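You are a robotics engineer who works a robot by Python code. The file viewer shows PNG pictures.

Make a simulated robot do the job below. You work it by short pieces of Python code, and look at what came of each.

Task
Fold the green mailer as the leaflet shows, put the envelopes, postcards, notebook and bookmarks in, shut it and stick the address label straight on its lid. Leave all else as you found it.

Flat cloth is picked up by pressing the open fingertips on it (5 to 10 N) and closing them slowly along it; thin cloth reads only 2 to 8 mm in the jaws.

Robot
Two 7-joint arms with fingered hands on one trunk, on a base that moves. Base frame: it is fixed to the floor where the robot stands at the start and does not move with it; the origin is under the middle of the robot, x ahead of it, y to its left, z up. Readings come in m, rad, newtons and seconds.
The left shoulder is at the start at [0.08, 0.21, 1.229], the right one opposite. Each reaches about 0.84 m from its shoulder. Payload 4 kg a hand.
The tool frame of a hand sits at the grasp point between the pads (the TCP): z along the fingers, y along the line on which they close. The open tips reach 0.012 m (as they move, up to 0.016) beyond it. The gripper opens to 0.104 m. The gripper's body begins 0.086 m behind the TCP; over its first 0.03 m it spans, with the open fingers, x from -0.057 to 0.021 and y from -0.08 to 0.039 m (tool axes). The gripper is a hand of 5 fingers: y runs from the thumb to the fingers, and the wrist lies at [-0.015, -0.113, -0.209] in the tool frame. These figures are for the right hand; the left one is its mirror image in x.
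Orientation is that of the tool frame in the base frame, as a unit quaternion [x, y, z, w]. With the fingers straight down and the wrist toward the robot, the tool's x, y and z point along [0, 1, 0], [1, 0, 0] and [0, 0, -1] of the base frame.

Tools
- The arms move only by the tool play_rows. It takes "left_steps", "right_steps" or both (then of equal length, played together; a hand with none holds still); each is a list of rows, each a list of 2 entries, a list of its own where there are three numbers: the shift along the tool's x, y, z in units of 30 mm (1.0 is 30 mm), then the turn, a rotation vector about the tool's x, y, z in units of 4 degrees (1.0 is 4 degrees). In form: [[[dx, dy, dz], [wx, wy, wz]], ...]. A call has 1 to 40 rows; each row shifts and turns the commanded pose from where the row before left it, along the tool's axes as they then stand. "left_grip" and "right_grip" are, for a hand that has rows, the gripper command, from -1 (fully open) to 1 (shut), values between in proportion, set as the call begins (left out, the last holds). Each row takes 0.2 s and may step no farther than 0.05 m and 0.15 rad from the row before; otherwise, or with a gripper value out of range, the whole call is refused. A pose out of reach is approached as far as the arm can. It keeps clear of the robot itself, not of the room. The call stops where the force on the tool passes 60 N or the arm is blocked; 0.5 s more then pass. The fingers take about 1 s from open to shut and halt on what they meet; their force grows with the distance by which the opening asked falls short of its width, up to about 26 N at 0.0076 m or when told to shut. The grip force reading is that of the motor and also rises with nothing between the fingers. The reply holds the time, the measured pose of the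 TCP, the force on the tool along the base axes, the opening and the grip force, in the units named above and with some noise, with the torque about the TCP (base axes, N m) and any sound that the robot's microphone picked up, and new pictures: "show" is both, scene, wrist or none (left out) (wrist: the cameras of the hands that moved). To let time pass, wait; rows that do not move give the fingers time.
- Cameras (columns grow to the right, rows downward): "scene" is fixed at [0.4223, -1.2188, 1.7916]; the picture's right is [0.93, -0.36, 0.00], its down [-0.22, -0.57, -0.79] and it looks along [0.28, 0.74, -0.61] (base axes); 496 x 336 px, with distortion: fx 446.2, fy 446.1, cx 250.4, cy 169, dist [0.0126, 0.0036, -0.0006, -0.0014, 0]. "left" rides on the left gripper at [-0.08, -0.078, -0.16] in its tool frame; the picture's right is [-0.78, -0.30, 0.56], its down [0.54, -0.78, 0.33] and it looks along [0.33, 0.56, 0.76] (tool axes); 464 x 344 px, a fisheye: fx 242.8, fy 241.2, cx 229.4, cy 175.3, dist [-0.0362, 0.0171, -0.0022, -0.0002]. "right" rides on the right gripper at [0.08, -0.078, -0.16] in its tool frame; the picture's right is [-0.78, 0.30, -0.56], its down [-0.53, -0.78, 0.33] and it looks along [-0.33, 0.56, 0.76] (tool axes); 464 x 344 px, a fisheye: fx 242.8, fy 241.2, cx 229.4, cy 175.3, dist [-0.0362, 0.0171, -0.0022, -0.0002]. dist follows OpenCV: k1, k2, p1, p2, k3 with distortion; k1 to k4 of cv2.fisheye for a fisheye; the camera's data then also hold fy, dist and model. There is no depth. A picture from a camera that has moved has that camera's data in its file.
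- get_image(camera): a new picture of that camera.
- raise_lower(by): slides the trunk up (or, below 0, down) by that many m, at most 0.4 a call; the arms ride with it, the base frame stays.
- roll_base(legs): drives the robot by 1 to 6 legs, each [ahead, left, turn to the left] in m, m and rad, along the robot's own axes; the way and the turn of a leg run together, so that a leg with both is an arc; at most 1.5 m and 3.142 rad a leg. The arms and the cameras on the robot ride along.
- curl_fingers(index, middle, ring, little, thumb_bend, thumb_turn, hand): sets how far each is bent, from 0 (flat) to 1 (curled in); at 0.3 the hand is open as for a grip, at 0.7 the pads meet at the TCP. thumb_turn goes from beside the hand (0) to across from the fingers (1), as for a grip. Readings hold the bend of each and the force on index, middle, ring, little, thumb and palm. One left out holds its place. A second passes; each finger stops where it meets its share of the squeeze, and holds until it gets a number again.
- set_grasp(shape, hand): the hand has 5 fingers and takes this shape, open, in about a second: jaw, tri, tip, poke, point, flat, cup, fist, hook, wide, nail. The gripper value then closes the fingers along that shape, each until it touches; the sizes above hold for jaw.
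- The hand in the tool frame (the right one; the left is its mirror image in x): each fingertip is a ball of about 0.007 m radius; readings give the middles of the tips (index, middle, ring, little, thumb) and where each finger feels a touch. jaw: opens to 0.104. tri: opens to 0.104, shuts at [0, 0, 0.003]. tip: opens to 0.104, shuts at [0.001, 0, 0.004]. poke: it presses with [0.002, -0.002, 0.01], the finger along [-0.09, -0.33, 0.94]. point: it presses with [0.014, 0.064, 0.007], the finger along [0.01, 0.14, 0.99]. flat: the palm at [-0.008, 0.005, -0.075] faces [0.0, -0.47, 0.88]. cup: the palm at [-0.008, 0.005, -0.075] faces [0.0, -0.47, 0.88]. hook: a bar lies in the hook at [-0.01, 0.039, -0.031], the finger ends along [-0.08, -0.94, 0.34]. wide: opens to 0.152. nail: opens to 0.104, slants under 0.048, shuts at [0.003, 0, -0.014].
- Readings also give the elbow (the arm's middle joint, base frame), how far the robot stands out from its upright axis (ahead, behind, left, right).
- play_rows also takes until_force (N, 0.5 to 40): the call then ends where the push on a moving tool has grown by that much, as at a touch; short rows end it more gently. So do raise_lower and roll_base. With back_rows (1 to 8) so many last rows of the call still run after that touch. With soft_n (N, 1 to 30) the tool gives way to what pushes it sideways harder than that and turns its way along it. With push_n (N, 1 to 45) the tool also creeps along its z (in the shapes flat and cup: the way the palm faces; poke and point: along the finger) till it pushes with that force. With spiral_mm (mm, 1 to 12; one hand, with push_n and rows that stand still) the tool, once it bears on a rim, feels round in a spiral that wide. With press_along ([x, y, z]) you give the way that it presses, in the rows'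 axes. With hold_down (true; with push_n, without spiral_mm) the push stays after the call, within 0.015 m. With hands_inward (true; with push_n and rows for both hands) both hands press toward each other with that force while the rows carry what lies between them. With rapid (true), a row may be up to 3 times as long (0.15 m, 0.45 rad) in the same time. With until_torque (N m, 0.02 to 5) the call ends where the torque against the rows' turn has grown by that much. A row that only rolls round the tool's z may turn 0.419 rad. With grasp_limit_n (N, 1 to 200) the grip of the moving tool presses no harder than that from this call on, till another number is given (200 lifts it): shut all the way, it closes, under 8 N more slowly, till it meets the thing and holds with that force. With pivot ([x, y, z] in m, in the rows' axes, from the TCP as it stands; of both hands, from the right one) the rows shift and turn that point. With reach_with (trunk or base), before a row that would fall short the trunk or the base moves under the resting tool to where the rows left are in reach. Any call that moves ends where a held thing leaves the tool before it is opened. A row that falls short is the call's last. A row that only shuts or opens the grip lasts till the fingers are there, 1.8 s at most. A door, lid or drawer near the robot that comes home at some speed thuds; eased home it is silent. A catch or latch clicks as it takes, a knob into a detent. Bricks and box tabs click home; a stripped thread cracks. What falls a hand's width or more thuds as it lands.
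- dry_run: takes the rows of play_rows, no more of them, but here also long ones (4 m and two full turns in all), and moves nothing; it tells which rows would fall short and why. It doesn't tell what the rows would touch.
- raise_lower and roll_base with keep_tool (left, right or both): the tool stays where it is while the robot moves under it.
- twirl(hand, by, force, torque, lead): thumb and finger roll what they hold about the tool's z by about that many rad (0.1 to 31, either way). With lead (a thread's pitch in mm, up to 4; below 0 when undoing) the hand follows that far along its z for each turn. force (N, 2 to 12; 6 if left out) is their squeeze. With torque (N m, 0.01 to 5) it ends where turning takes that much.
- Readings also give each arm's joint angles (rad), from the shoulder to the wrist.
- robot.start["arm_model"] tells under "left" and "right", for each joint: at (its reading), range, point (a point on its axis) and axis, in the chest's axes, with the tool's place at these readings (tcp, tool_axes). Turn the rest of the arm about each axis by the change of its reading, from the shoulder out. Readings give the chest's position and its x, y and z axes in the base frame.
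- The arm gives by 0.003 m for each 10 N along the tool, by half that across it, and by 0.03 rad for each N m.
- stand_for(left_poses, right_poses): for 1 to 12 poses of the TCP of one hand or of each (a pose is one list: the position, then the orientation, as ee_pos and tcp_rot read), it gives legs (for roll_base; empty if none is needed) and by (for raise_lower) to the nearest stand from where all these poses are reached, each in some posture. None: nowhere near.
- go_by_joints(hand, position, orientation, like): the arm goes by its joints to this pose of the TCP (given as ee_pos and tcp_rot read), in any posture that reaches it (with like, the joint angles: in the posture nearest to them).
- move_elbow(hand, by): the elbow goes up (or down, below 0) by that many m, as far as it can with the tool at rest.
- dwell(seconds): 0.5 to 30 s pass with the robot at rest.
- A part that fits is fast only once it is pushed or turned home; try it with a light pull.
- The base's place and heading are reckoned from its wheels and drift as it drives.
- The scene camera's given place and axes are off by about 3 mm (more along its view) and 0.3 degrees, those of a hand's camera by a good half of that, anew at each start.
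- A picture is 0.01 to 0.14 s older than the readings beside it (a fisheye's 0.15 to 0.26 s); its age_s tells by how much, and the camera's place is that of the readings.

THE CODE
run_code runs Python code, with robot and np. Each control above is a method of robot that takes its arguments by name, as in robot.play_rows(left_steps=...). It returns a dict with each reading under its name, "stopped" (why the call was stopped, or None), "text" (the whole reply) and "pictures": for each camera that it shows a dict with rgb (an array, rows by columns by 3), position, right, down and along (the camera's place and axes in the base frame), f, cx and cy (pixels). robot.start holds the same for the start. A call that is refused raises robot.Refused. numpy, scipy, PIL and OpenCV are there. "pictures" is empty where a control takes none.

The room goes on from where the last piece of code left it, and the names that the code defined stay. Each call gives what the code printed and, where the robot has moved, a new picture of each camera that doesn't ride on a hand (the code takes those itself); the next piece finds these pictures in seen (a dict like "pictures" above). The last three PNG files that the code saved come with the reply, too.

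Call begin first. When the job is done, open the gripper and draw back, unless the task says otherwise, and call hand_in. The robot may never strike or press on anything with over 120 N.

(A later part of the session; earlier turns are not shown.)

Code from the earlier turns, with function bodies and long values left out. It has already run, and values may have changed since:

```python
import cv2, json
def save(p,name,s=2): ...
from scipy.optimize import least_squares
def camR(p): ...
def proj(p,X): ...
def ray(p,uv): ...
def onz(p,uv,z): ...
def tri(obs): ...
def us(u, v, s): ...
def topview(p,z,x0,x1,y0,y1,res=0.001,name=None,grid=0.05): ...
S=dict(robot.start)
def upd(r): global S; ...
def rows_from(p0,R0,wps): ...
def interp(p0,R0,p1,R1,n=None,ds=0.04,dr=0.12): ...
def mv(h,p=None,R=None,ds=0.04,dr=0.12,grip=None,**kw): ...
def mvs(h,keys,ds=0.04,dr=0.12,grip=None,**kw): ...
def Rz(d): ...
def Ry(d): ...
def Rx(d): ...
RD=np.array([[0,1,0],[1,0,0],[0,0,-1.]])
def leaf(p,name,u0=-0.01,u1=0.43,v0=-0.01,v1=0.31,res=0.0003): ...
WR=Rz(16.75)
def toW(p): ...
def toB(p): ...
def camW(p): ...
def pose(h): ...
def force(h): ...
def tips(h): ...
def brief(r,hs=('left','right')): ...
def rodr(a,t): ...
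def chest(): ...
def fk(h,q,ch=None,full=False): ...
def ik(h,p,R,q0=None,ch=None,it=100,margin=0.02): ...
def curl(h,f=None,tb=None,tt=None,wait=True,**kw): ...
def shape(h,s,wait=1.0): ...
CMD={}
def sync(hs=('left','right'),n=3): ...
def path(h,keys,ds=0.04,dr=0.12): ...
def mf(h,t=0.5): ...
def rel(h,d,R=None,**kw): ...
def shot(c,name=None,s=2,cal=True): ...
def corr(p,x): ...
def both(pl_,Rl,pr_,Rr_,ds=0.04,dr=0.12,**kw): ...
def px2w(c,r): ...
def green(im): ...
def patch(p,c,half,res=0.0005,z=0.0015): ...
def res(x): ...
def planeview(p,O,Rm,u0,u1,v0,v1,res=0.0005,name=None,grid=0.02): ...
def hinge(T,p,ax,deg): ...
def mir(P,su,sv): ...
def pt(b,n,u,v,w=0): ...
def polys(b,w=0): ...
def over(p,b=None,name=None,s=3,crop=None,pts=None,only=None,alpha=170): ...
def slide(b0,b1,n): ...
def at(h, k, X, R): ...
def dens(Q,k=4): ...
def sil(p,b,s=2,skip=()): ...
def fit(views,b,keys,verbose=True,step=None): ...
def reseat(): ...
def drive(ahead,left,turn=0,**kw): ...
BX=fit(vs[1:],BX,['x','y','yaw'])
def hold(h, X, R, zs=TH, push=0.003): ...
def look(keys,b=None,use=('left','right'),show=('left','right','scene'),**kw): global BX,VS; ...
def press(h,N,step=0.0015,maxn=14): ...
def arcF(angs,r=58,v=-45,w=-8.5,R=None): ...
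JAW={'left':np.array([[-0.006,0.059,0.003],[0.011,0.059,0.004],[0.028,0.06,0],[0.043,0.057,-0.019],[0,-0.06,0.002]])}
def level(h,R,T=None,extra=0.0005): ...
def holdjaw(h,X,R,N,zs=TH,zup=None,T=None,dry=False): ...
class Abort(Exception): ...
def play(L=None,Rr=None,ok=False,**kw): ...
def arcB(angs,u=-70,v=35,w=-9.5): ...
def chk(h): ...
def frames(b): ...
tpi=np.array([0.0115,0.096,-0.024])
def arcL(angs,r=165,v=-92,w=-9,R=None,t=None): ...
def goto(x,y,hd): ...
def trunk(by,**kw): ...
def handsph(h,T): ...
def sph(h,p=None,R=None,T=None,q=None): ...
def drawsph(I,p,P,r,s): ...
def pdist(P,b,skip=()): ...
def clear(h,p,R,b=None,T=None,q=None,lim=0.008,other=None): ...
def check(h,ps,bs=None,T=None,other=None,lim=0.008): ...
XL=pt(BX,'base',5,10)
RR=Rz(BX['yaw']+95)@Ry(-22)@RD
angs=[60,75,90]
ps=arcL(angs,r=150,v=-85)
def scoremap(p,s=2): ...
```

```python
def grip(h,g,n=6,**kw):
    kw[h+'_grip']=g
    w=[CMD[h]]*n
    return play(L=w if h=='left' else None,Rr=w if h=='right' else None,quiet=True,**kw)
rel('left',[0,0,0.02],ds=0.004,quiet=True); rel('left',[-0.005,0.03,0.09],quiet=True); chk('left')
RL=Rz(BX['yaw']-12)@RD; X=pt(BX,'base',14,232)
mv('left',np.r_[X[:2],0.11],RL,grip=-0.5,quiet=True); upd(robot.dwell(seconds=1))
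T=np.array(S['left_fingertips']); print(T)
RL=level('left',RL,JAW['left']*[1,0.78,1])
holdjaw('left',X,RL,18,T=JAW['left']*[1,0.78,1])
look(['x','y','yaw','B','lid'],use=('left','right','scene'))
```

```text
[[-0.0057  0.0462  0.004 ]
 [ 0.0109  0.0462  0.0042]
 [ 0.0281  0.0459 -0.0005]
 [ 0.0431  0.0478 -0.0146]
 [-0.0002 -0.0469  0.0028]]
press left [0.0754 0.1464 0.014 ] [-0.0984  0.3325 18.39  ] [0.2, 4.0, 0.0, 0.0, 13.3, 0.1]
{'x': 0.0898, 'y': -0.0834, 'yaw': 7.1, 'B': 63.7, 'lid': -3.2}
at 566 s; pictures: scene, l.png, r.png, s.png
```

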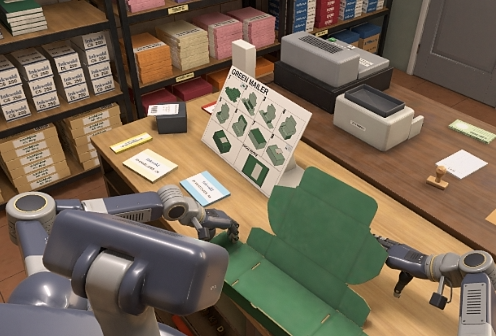

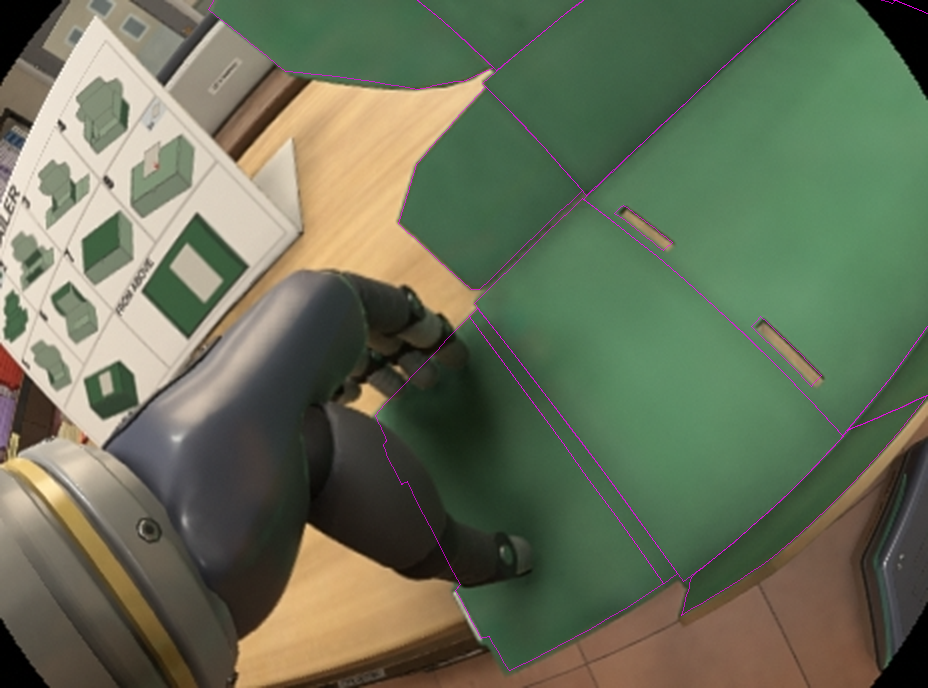

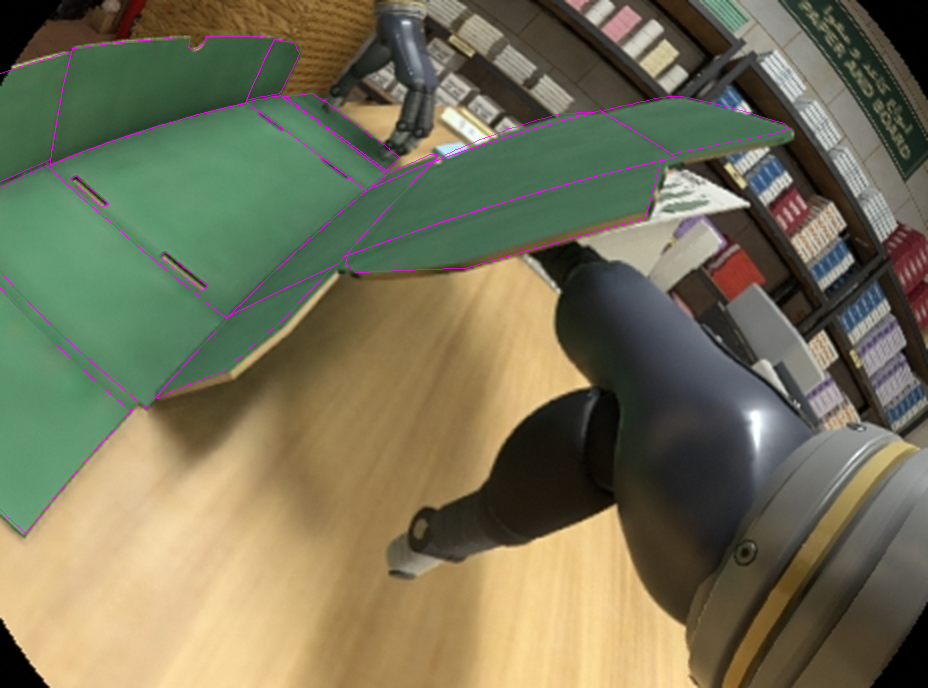

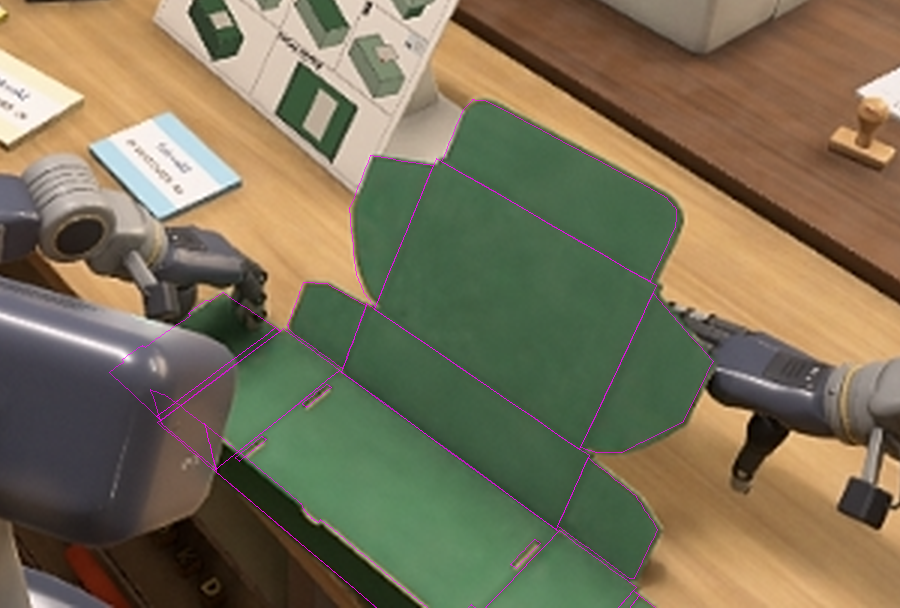

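```python
angs=[90,100,115]
ps=arcL(angs,r=150,v=-85); check('right',ps,[dict(BX,B=a,lid=0) for a in angs],other=sph('left')); mvs('right',ps,dry=True)
play(Rr=arcL(np.arange(60,113,4).tolist()+[114],r=150,v=-85)); print(mf('right'),WR.T@S['left_mean force'])
look(None,dict(BX,B=111,lid=3),show=()); over(VS['scene'],BX,'a.png',crop=(450,400,1350,1008))
play(Rr=arcL(np.arange(110,75,-4),r=150,v=-85),quiet=True); print(mf('right'))
look(['x','y','yaw','B','lid'],dict(BX,B=86,lid=0),use=('left','right'),show=('right','scene'))
```

```text
0  lid:f0=1 dR:f0=3 dR:palm=7
1  lid:f0=1 dR:f0=4
2  lid:f0=1 dR:f0=5
every row is in reach
right fingertips at the last pose, as now bent (base frame): [[0.789, -0.683, 1.001], [0.803, -0.663, 1.0], [0.827, -0.661, 1.001], [0.858, -0.672, 1.007], [0.861, -0.789, 0.92]]
t=570.1 stop=None
  r p=[ 0.1511 -0.2399  0.083 ] F=[0.5 0.4 1. ] w=0.1432 ff=[0.9, 0.0, 0.0, 0.0, 0.1, 0.0]
  extra {'left_touch': [[-0.0103, 0.0483, 0.0118], [0.0095, 0.0448, 0.0116], None, None, [-0.0026, -0.0548, 0.0096]], 'right_touch': [[0.0098, 0.1023, -0.0314], None, None, None, None], 'stops so far': '1, the hardest at 62 N'}
[0.8394 0.3948 0.87  ] [-0.8074  0.0237 18.64  ]
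[ 0.199  -0.2061 -0.11  ]
{'x': 0.0872, 'y': -0.0835, 'yaw': 6.4, 'B': 79.2, 'lid': -2.0}
at 574 s; pictures: scene, a.png, r.png, s.png
```

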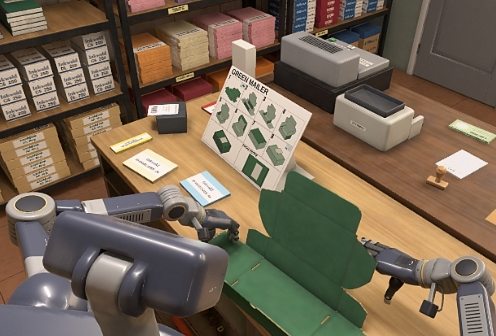

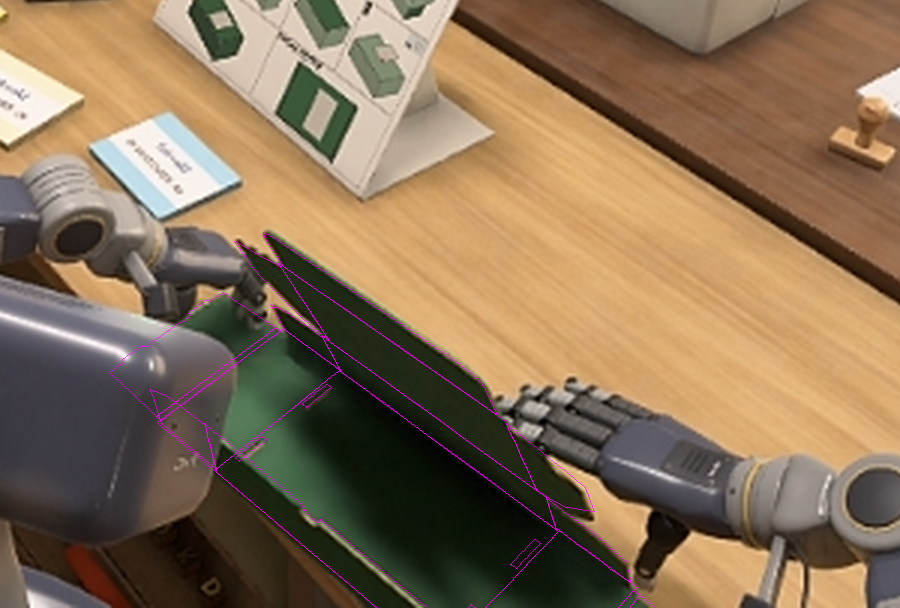

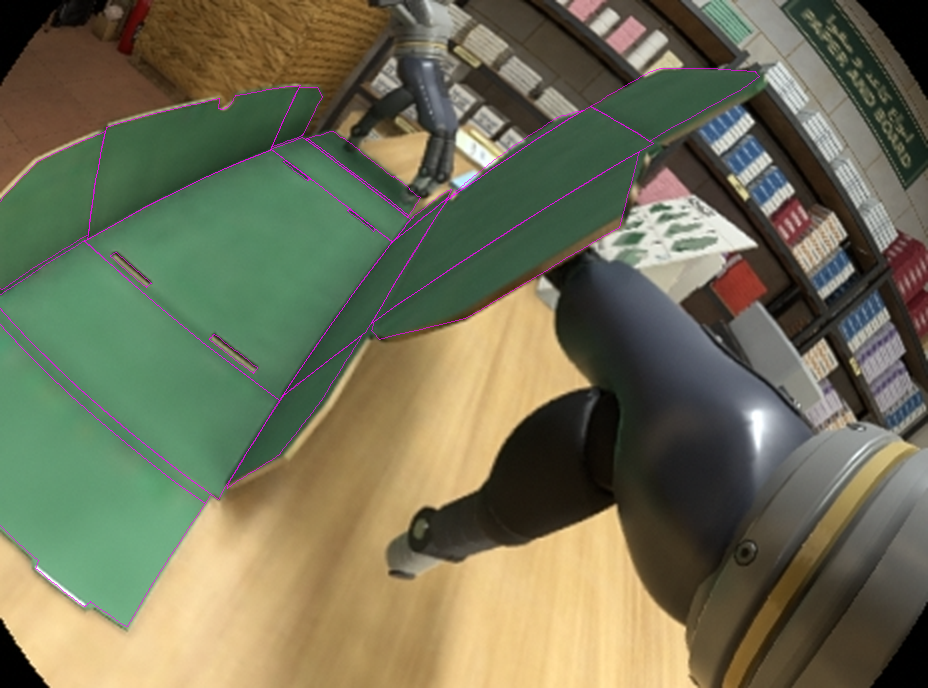

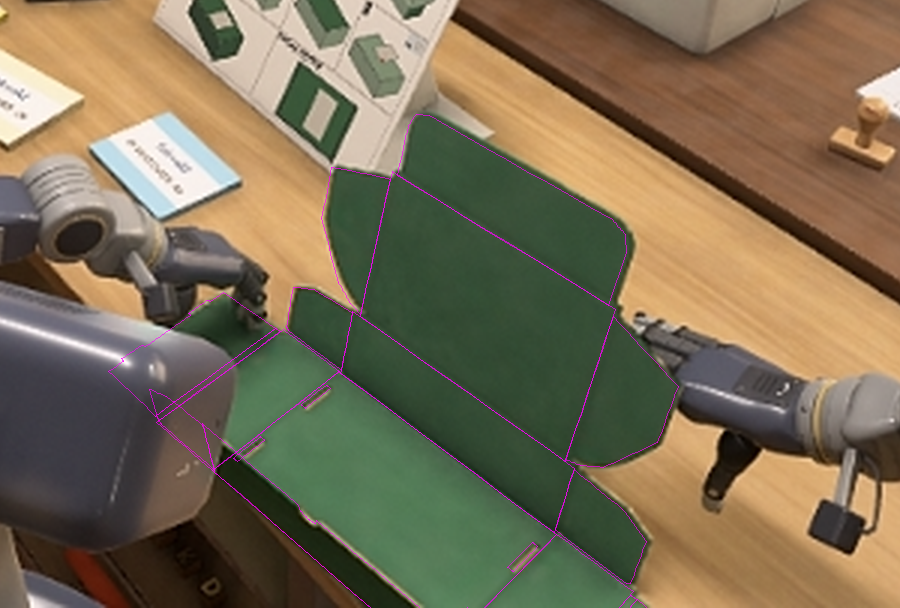

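```python
ps=arcL([124],r=150,v=-85); check('right',ps,[dict(BX,B=118,lid=10)],other=sph('left')); print(clear('left',*pose('left'),dict(BX,B=118,lid=10)))
play(Rr=arcL(np.arange(80,123,4).tolist()+[124],r=150,v=-85)); print(mf('right'),WR.T@S['left_mean force'])
play(Rr=arcL(np.arange(120,77,-4),r=150,v=-85),quiet=True); print(mf('right'))
look(['x','y','yaw','B','lid'],dict(BX,B=87,lid=0),use=('left','right'),show=('right','scene'))
```

```text
0  lid:f0=-1 dR:f0=4
iL:th=1 iL:f0=1 iL:f1=2 table:th=3 table:f0=4 table:f1=4 iL:f2=5
t=577.8 stop=None
  r p=[ 0.1245 -0.2452  0.0718] F=[ 1.  -0.1 -0.2] w=0.1402 ff=[1.1, 0.0, 0.0, 0.1, 0.0, 0.1]
  extra {'left_touch': [None, [0.0084, 0.0447, 0.0106], None, None, [-0.0023, -0.0546, 0.01]], 'right_touch': [[0.021, 0.0979, -0.0248], None, None, None, None], 'stops so far': '1, the hardest at 62 N'}
[ 0.7413 -0.0351  0.18  ] [-0.6338 -0.7178 18.42  ]
[-0.0594 -0.0239  0.05  ]
{'x': 0.0866, 'y': -0.0838, 'yaw': 6.3, 'B': 88.7, 'lid': -2.3}
at 582 s; pictures: scene, r.png, s.png
```

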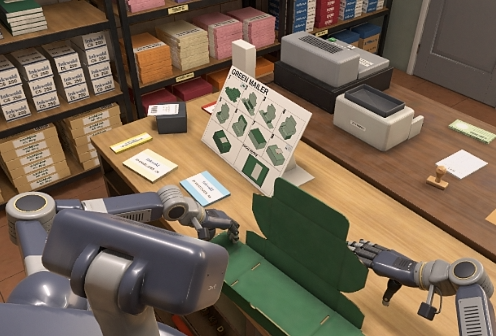

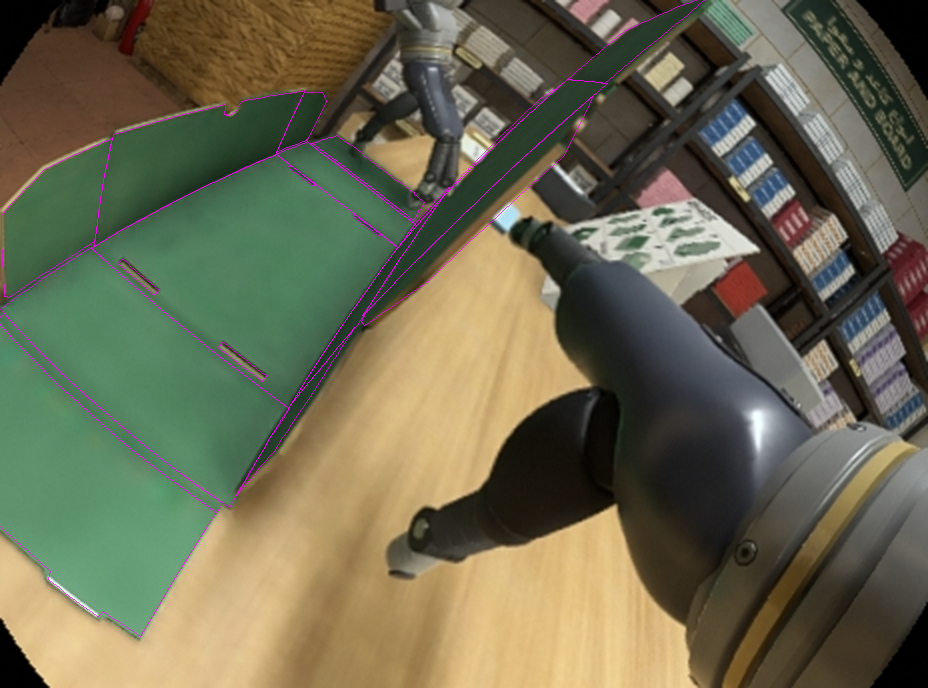

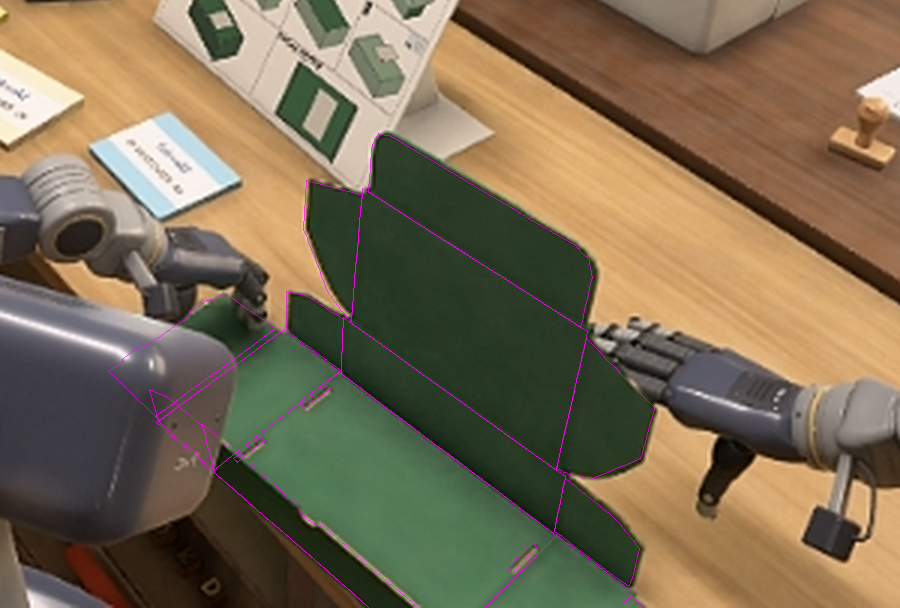

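```python
rel('right',[0.02,-0.12,0.03],quiet=True)
shape('right','point',2); curl('right',[0.0,None,None,None]); print(S['right_bend'],S['right_fingertips'])
TP={'right':np.array(S['right_fingertips'])}; TP['right'][0]=tpi; TP['left']=TP['right']*[-1,1,1]
rel('left',[0,0,0.02],ds=0.004,quiet=True); rel('left',[0,0,0.08],quiet=True); chk('left')
RL=level('left',Rz(BX['yaw']-80)@RD); XL=pt(BX,'base',0,20)
mv('left',np.r_[pt(BX,'base',-5,150)[:2],0.11],RL,grip=-1,quiet=True)
print(clear('left',np.r_[XL[:2],0.11],RL,T=JAW['left']),'|',clear('left',np.r_[XL[:2],0.02],RL,dict(BX,F=117,eFR=118,eBR=118),T=JAW['left']))
holdjaw('left',XL,RL,16)
def arcE(h,ear,angs,R,r=52,z=38,w=-8.5):
    su=1 if ear[1]=='B' else -1; sv=1 if ear[2]=='L' else -1
    return [(at(h,TP[h][0],pt(dict(BX,**{ear:a}),ear,su*(77.5+z),sv*(120+r),w),R),R) for a in angs]
RR=Rz(BX['yaw']+92)@Ry(-5)@RD
angs=[-10,0,20,40,60,90,118]
check('right',arcE('right','eBR',angs,RR),[dict(BX,eBR=max(a,0)) for a in angs],T=TP['right'],other=sph('left'))
RR2=Rz(BX['yaw']+70)@Ry(-5)@RD
check('right',arcE('right','eFR',angs,RR2),[dict(BX,F=89,eFR=max(a,0),eBR=90) for a in angs],T=TP['right'],other=sph('left'))
look(['x','y','yaw','B','F'],use=('left','right'),show=('left','right'))
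```

```text
[0.0, 1.0, 1.0, 1.0, 0.98, 0.87] [[0.0114, 0.096, -0.0247], [-0.0091, -0.0068, -0.0571], [-0.0237, -0.0102, -0.0629], [-0.0369, -0.0089, -0.0675], [0.0177, 0.0312, -0.0276]]
t=589.5 stop=stopped in row 5 (left hand): the held thing left the tool; the commanded pose is now the measured one
  l p=[0.0728 0.1468 0.0163] F=[-0.  -0.7 -0.4] w=0.0772 ff=[0.1, 0.0, 0.0, 0.1, 0.0, 0.1]
  extra {'stops so far': '1, the hardest at 62 N', 'stopped in row 5 (left hand)': 'the held thing left the tool; the commanded pose is now the measured one'}
Traceback (most recent call last):
  File "code63", line 5, in <module>
    rel('left',[0,0,0.02],ds=0.004,quiet=True); rel('left',[0,0,0.08],quiet=True); chk('left')
    ~~~^^^^^^^^^^^^^^^^^^^^^^^^^^^^^^^^^^^^^^^
  File "code16", line 39, in rel
    def rel(h,d,R=None,**kw): return mv(h,CMD[h][0]+np.array(d),R,**kw)
                                     ~~^^^^^^^^^^^^^^^^^^^^^^^^^^^^^^^^
  File "code4", line 56, in mv
    return play(L=w if h=='left' else None,Rr=w if h=='right' else None,**kw)
  File "code43", line 8, in play
    if short or (r['stopped'] and not ok and not ('until_force' in kw and 'as much as was asked' in r['stopped'])): raise Abort(str(r['stopped'])+' short=%s'%short)
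                                                                                                                    ^^^^^^^^^^^^^^^^^^^^^^^^^^^^^^^^^^^^^^^^^^^^^^^^
Abort: stopped in row 5 (left hand): the held thing left the tool; the commanded pose is now the measured one short=False
at 590 s; pictures: scene
```

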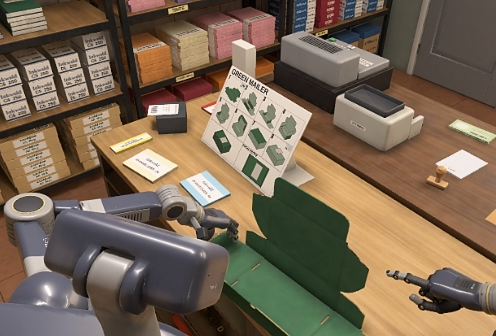

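```python
rel('left',[0,0,0.09],quiet=True); chk('left'); chk('right')
RL=level('left',Rz(BX['yaw']-80)@RD); XL=pt(BX,'base',0,20)
mv('left',np.r_[pt(BX,'base',-5,150)[:2],0.11],RL,grip=-1,quiet=True)
print(clear('left',np.r_[XL[:2],0.11],RL,T=JAW['left']),'|',clear('left',np.r_[XL[:2],0.02],RL,dict(BX,F=117,eFR=118,eBR=118),T=JAW['left']))
holdjaw('left',XL,RL,16)
def arcE(h,ear,angs,R,r=52,z=38,w=-8.5):
    su=1 if ear[1]=='B' else -1; sv=1 if ear[2]=='L' else -1
    return [(at(h,TP[h][0],pt(dict(BX,**{ear:a}),ear,su*(77.5+z),sv*(120+r),w),R),R) for a in angs]
RR=Rz(BX['yaw']+92)@Ry(-5)@RD
angs=[-10,0,20,40,60,90,118]
check('right',arcE('right','eBR',angs,RR),[dict(BX,eBR=max(a,0)) for a in angs],T=TP['right'],other=sph('left'))
RR2=Rz(BX['yaw']+70)@Ry(-5)@RD
check('right',arcE('right','eFR',angs,RR2),[dict(BX,F=89,eFR=max(a,0),eBR=90) for a in angs],T=TP['right'],other=sph('left'))
look(['x','y','yaw','B','F'],use=('left','right'),show=('left','right'))
```

```text
resync left [-0.0003  0.0001 -0.0036]
 | base:th=6 base:f1=8
press left [ 0.0846 -0.0626  0.0126] [-1.3237  3.2702 16.63  ] [0.0, 10.0, 0.0, 0.0, 6.2, 0.1]
0  
1  eBR:f0=0
2  eBR:f0=0
3  eBR:f0=0
4  eBR:f0=0
5  eBR:f0=0
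6  eBR:f0=0
0  
1  eFR:f0=4
2  eFR:f0=4
3  eFR:f0=4
4  eFR:f0=2
5  eFR:f0=0
6  eFR:f0=-2
{'x': 0.0859, 'y': -0.0832, 'yaw': 6.0, 'B': 89.8, 'F': 80.2}
at 607 s; pictures: scene, l.png, r.png
```

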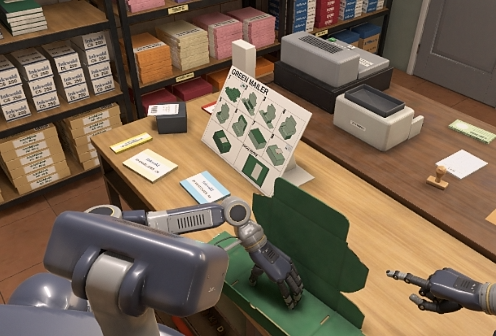

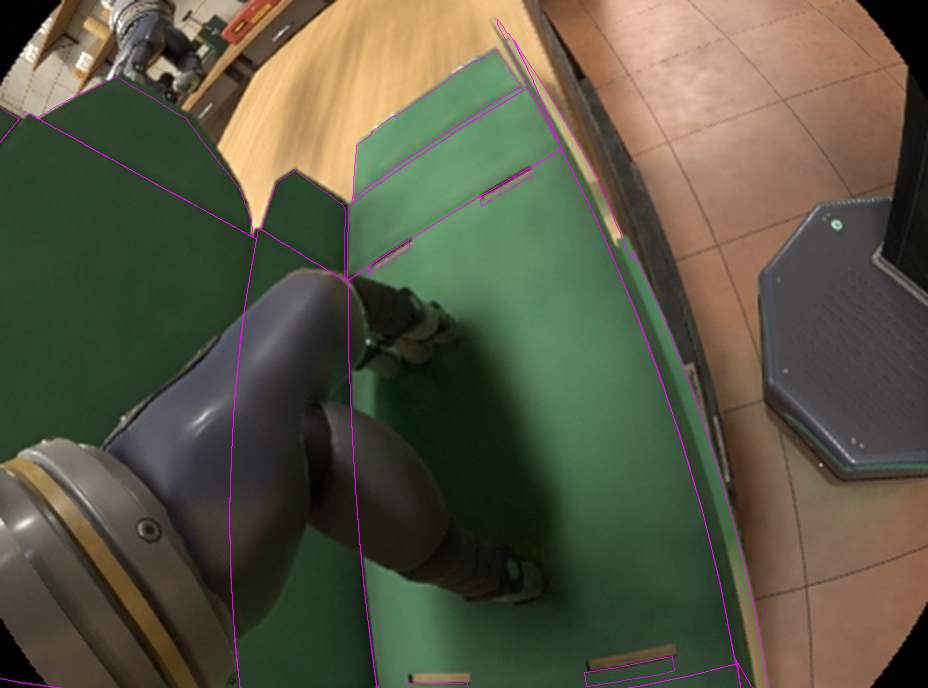

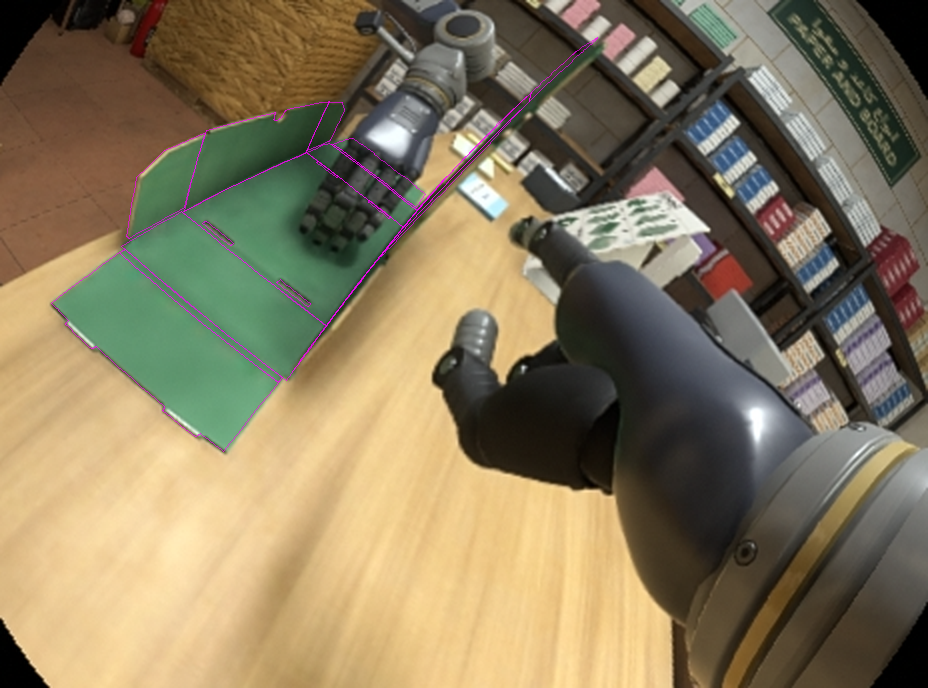

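```python
def refine(picks,keys,b=None):
    global BX
    b=b or BX
    def f(x):
        bb=dict(b,**dict(zip(keys,x)))
        return np.concatenate([proj(VS[c],pt(bb,*q))-np.array(us(*uv,2) if c!='scene' else us(uv[0]+450,uv[1]+400,3)) for c,uv,q in picks])
    s=least_squares(f,[b[k] for k in keys],x_scale=[0.001 if k in 'xy' else 1 for k in keys]); BX=dict(b,**dict(zip(keys,map(float,s.x))))
    print({k:round(BX[k],4) for k in keys},np.round(s.fun,1))
refine([('left',(631,660),('base',-41,116.2,1.3)),('left',(439,679),('base',41,116.2,1.3)),('left',(507,184),('base',-41,-116.2,1.3)),('left',(392,252),('base',41,-116.2,1.3)),('right',(218,232),('base',-41,-116.2,1.3)),('right',(293,291),('base',41,-116.2,1.3))],['x','y','yaw'])
RF=Rz(BX['yaw']+55)@Ry(-10)@RD
def arcF(angs,r=56,v=-45,w=-8.5,R=None,h='right'):
    R=RF if R is None else R
    return [(at(h,TP[h][0],pt(dict(BX,F=a),'F',-77.5-r,v,w),R),R) for a in angs]
k0=arcF([65])[0]
keys=[(np.array([0.12,-0.40,0.12]),RF),(k0[0]+[0,-0.15,0.09],RF),(k0[0]+[0,-0.05,0.0],RF),k0]
check('right',path('right',keys,ds=0.08,dr=0.4),T=TP['right'],other=sph('left'))
check('right',arcF([80,100,117]),[dict(BX,F=a) for a in (80,100,117)],T=TP['right'],other=sph('left'))
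mvs('right',keys+arcF([90,117]),dry=True)
```

```text
{'x': 0.0848, 'y': -0.0873, 'yaw': 6.0507} [ 0.1  0.8 -0.1  1.  -0.3 -1.  -0.6  0.4 -2.   1.  -1.3  1.7]
0  
1  
2  
3 ik 0.008 
4 ik 0.042 
5 ik 0.056 
6 ik 0.065 
7 ik 0.019 
0 ik 0.015 F:f0=0 eFR:f3=2
1 ik 0.004 F:f0=0 eFR:f3=7
2  F:f0=0 eFR:f3=7
right hand would fall short: row 11, 12, 14, 15, 16, 17, 18 (row 11: joint 1, 6 at its end (1 is at the shoulder); short by 0.031 m and 0.0 rad; another posture of the arm reaches the last pose; with reach_with the robot looks for a place from which the rows are in reach)
right fingertips at the last pose, as now bent (base frame): [[0.693, -0.685, 0.916], [0.692, -0.794, 0.93], [0.705, -0.801, 0.935], [0.718, -0.803, 0.939], [0.674, -0.746, 0.907]]
at 609 s; pictures: scene
```

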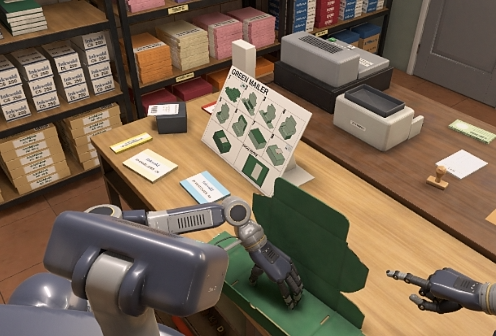

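```python
RR=Rz(BX['yaw']+92)@Ry(-5)@RD
k0=arcE('right','eBR',[-15],RR)[0]
keys=[(k0[0]+[0.01,-0.06,0.02],RR),k0]
check('right',path('right',keys,ds=0.04,dr=0.2),T=TP['right'],other=sph('left'))
mvs('right',keys+arcE('right','eBR',[30,60,90,115],RR),dry=True)
mvs('right',keys,ds=0.02); chk('right'); mv('right',*k0,quiet=True)
for a0,a1 in [(-15,25),(25,70),(70,110)]:
    play(Rr=arcE('right','eBR',np.arange(a0+5,a1+1,5),RR),quiet=True); print(a1,mf('right'),S['right_finger forces'])
look(None,dict(BX,eBR=110),show=()); over(VS['left'],BX,'a.png',2)
play(Rr=arcE('right','eBR',np.arange(100,49,-10),RR),quiet=True)
look(None,dict(BX,eBR=85),show=('left','right'))
```

```text
0  
1  
2  
3  
4  
every row is in reach
right fingertips at the last pose, as now bent (base frame): [[0.797, -0.707, 0.901], [0.861, -0.794, 0.924], [0.875, -0.791, 0.93], [0.887, -0.785, 0.934], [0.819, -0.769, 0.898]]
t=614.8 stop=None
  r p=[ 0.2259 -0.3366  0.0076] F=[ 0.6  0.3 -0.1] w=0.0511 ff=[0.1, 0.0, 0.0, 0.0, 0.0, 0.1]
  extra {'left_touch': [None, [0.0082, 0.0621, 0.0121], None, None, [-0.0027, -0.0659, 0.0071]], 'stops so far': '1, the hardest at 62 N'}
25 [ 0.6394 -0.4431  0.01  ] [0.5, 0.0, 0.0, 0.0, 0.0, 0.0]
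70 [ 0.2276 -0.4236 -0.24  ] [1.1, 0.0, 0.1, 0.0, 0.0, 0.0]
110 [-0.7305 -0.7618  0.05  ] [0.6, 0.1, 0.1, 0.1, 0.0, 0.0]
at 633 s; pictures: scene, a.png, l.png, r.png
```

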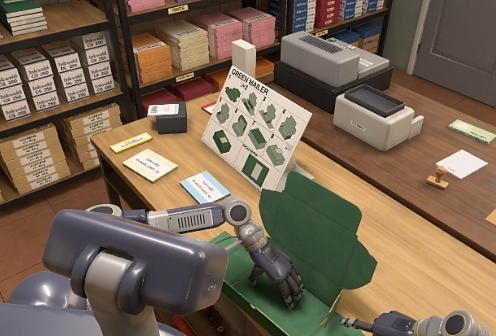

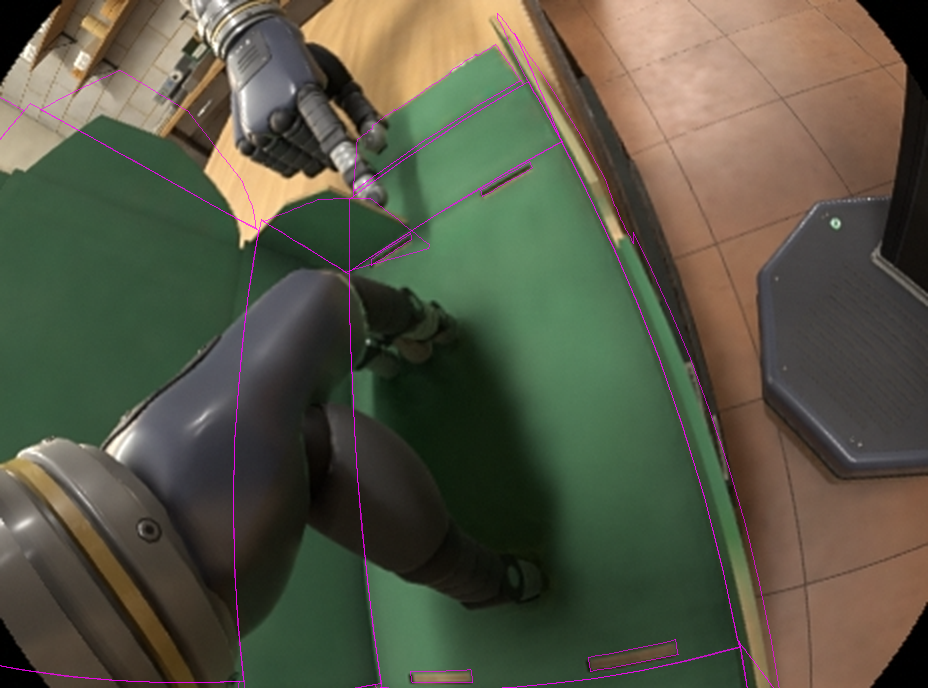

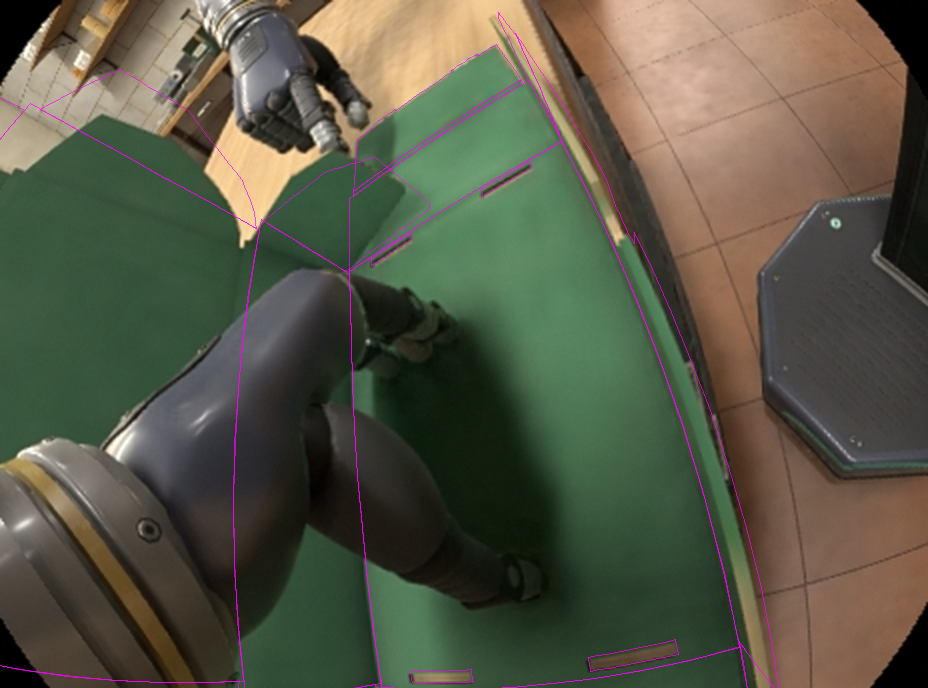

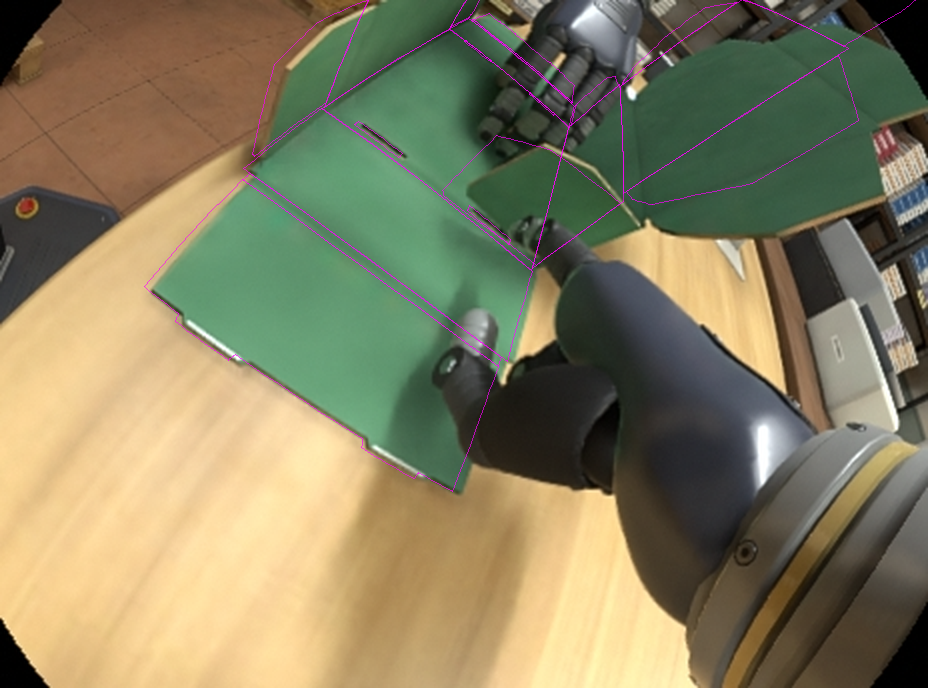

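```python
refine([('left',(103,115),('dR',272,-174)),('left',(3,172),('lid',301,-111)),('left',(404,187),('eBR',84,-192)),('left',(328,153),('eBR',144,-167)),('right',(547,147),('eBR',144,-167)),('right',(467,189),('eBR',84,-192)),('right',(884,191),('dR',272,-174)),('right',(645,224),('lid',152,-111))],['B','lid','eBR'])
upd(robot.dwell(seconds=20))
look(None,show=('left','right','scene'))
```

```text
{'B': 84.5498, 'lid': -11.0578, 'eBR': 78.8668} [ -1.    0.2   7.   -2.9   7.6   2.1  -8.5   8.8   9.7   6.   -9.3   1.6  -0.6   2.5  -5.3 -11.5]
at 657 s; pictures: scene, l.png, r.png, s.png
```

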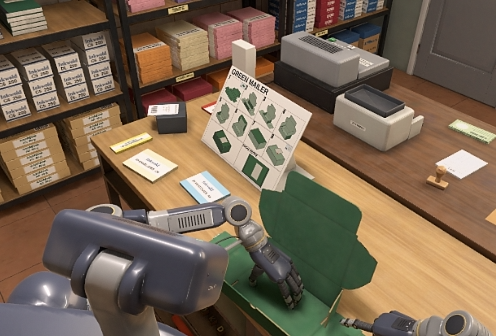

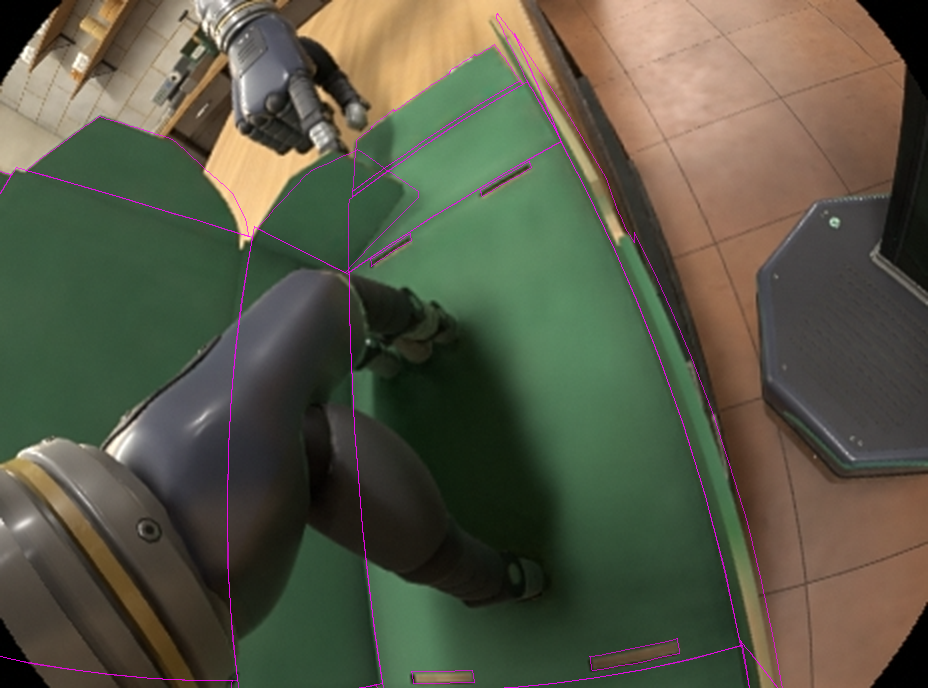

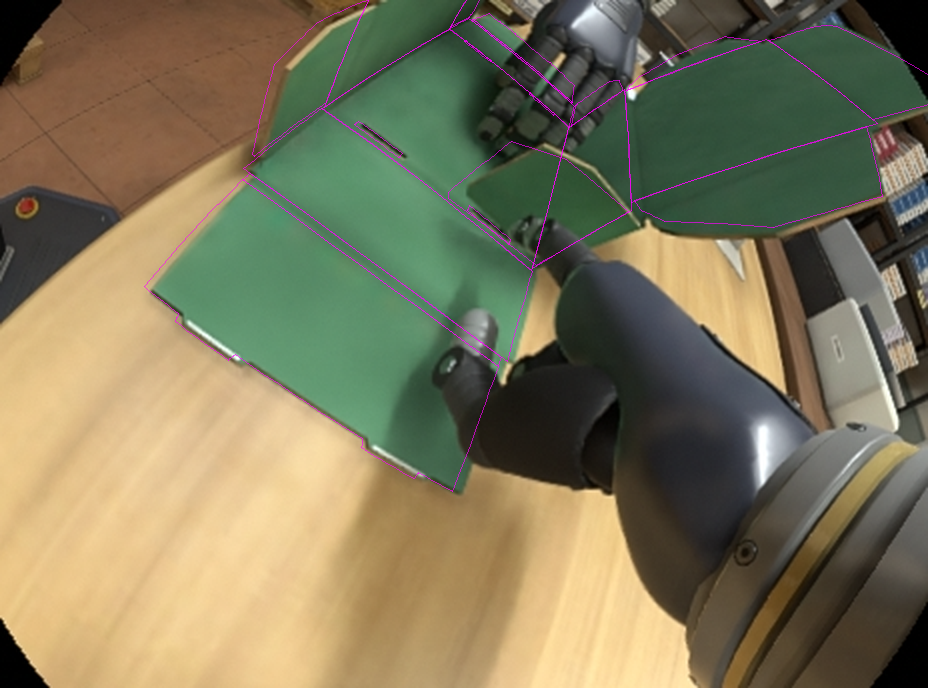

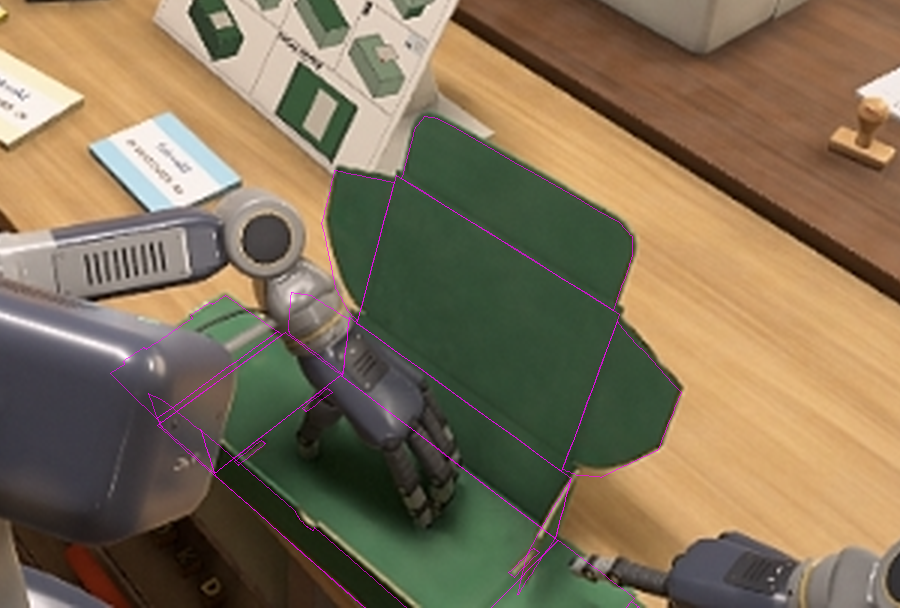

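```python
refine([('right',(547,147),('eBR',131,-192)),('right',(467,189),('eBR',84,-192)),('right',(600,172),('eBR',144,-167)),('right',(884,191),('dR',272,-174)),('right',(645,224),('lid',152,-111)),('right',(151,289),('iR',-71,-272)),('right',(461,492),('iR',71,-272)),('right',(384,141),('base',-41,-116.2,1.3)),('right',(285,68),('eFR',-131,-192)),('right',(325,30),('eFR',-144,-167))],['x','y','yaw','B','lid','eBR','F'])
look(None,show=('left','right'))
```

```text
{'x': 0.0875, 'y': -0.0861, 'yaw': 6.0705, 'B': 74.7872, 'lid': 6.5361, 'eBR': 77.6261, 'F': 81.7895} [ 0.2  0.8  1.7 -0.9 -1.6  0.9 -0.3  0.1  1.6 -2.   0.2  0.3 -1.   0.5 -0.4  0.2 -0.4  0.6  0.7 -1.2]
at 660 s; pictures: l.png, r.png
```

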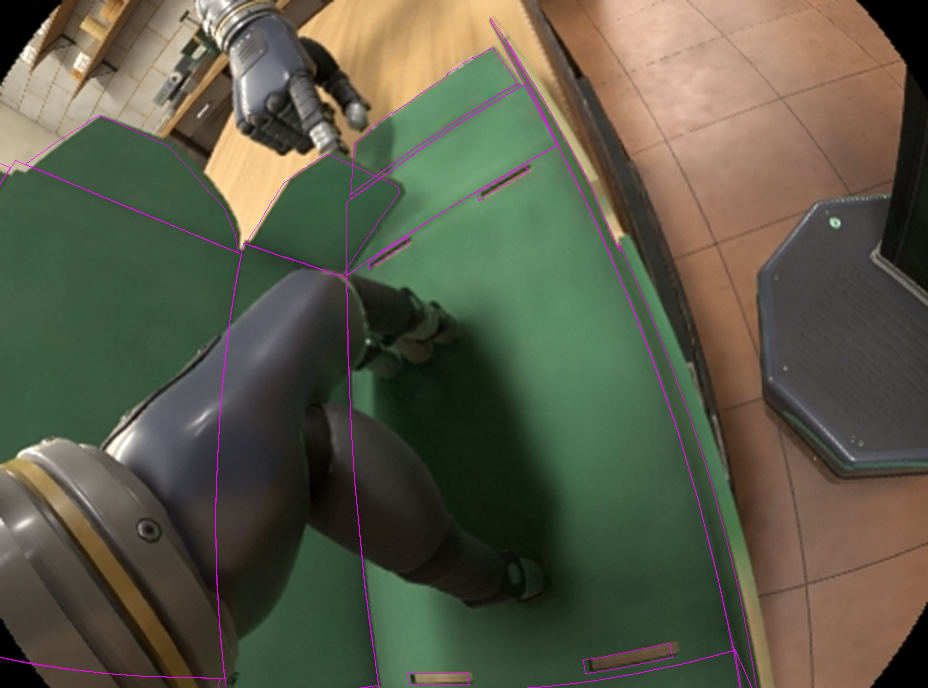

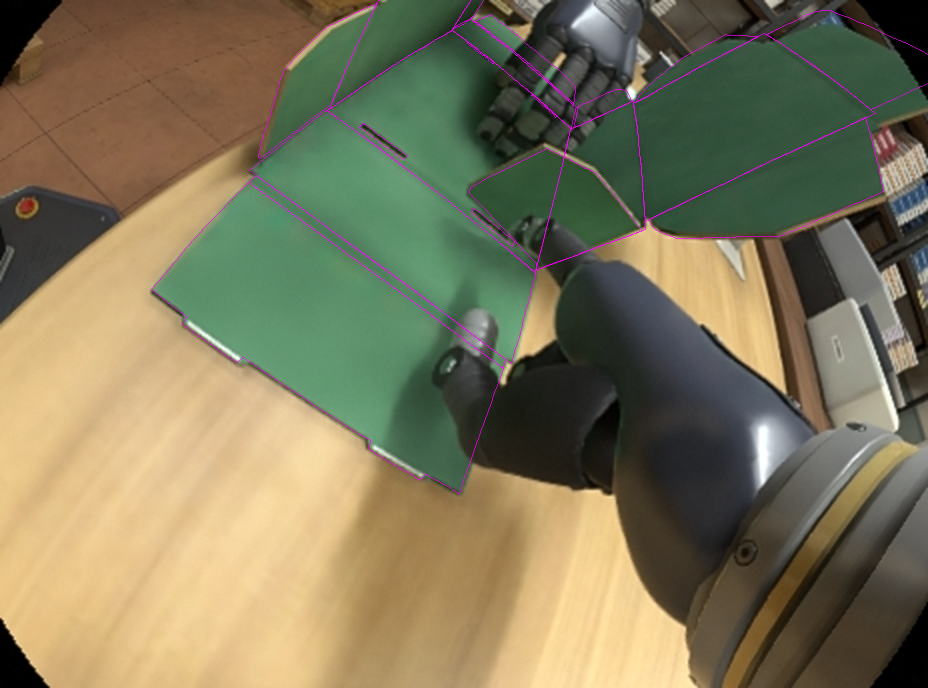

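```python
BX.update(B=76.5,lid=1)
RB=Rz(BX['yaw']+98)@Ry(-12)@RD
def arcW(angs,r=58,v=-85,w=-8.5,R=None,h='right'):
    R=RB if R is None else R
    return [(at(h,TP[h][0],pt(dict(BX,B=a),'B',77.5+r,v,w),R),R) for a in angs]
k0=arcW([60])[0]
keys=[(CMD['right'][0]+[0.03,-0.03,0.0],RB),(k0[0]+[0.005,-0.08,0.0],RB),k0]
check('right',path('right',keys,ds=0.03,dr=0.2),T=TP['right'],other=sph('left'))
check('right',arcW([76,85,95]),[dict(BX,B=a) for a in (76,85,95)],T=TP['right'])
mvs('right',keys,ds=0.02)
for a in [72,76,80,84,88,92,95]:
    play(Rr=arcW([a-2,a]),quiet=True); print(a,mf('right',1),S['right_finger forces'][0])
look(None,dict(BX,B=91),show=()); over(VS['right'],BX,'a.png',2)
play(Rr=arcW(np.arange(90,59,-5)),quiet=True)
look(['B','lid'],dict(BX,B=84),use=('left','right','scene'),show=('left','right'))
```

```text
0  
1  
2  
3  
4  
5  
6  
7  
0  B:f0=0 eBR:f0=2 lid:f0=2 dR:f0=2
1  B:f0=0 lid:f0=4 eBR:f0=4 dR:f0=4
2  B:f0=0 lid:f0=5 eBR:f0=6 dR:f0=6
t=664.8 stop=None
  r p=[ 0.2422 -0.2423  0.005 ] F=[-0.3 -0.1 -0.9] w=0.0508 ff=[0.1, 0.1, 0.0, 0.0, 0.1, 0.0]
  extra {'left_touch': [None, [0.007, 0.0626, 0.0123], None, None, [-0.004, -0.0636, 0.0074]], 'stops so far': '1, the hardest at 62 N'}
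72 [ 0.049   0.1628 -0.04  ] 0.0
76 [-0.1475 -0.0391 -0.18  ] 0.1
80 [-0.0487  0.1504 -0.22  ] 0.3
84 [ 0.5679 -0.0561  0.07  ] 0.1
88 [ 0.3458  0.0734 -0.12  ] 0.1
92 [0.207  0.1674 0.12  ] 0.1
95 [ 1.275   0.1071 -0.22  ] 1.8
{'B': 91.2, 'lid': -3.8}
at 688 s; pictures: scene, a.png, l.png, r.png
```

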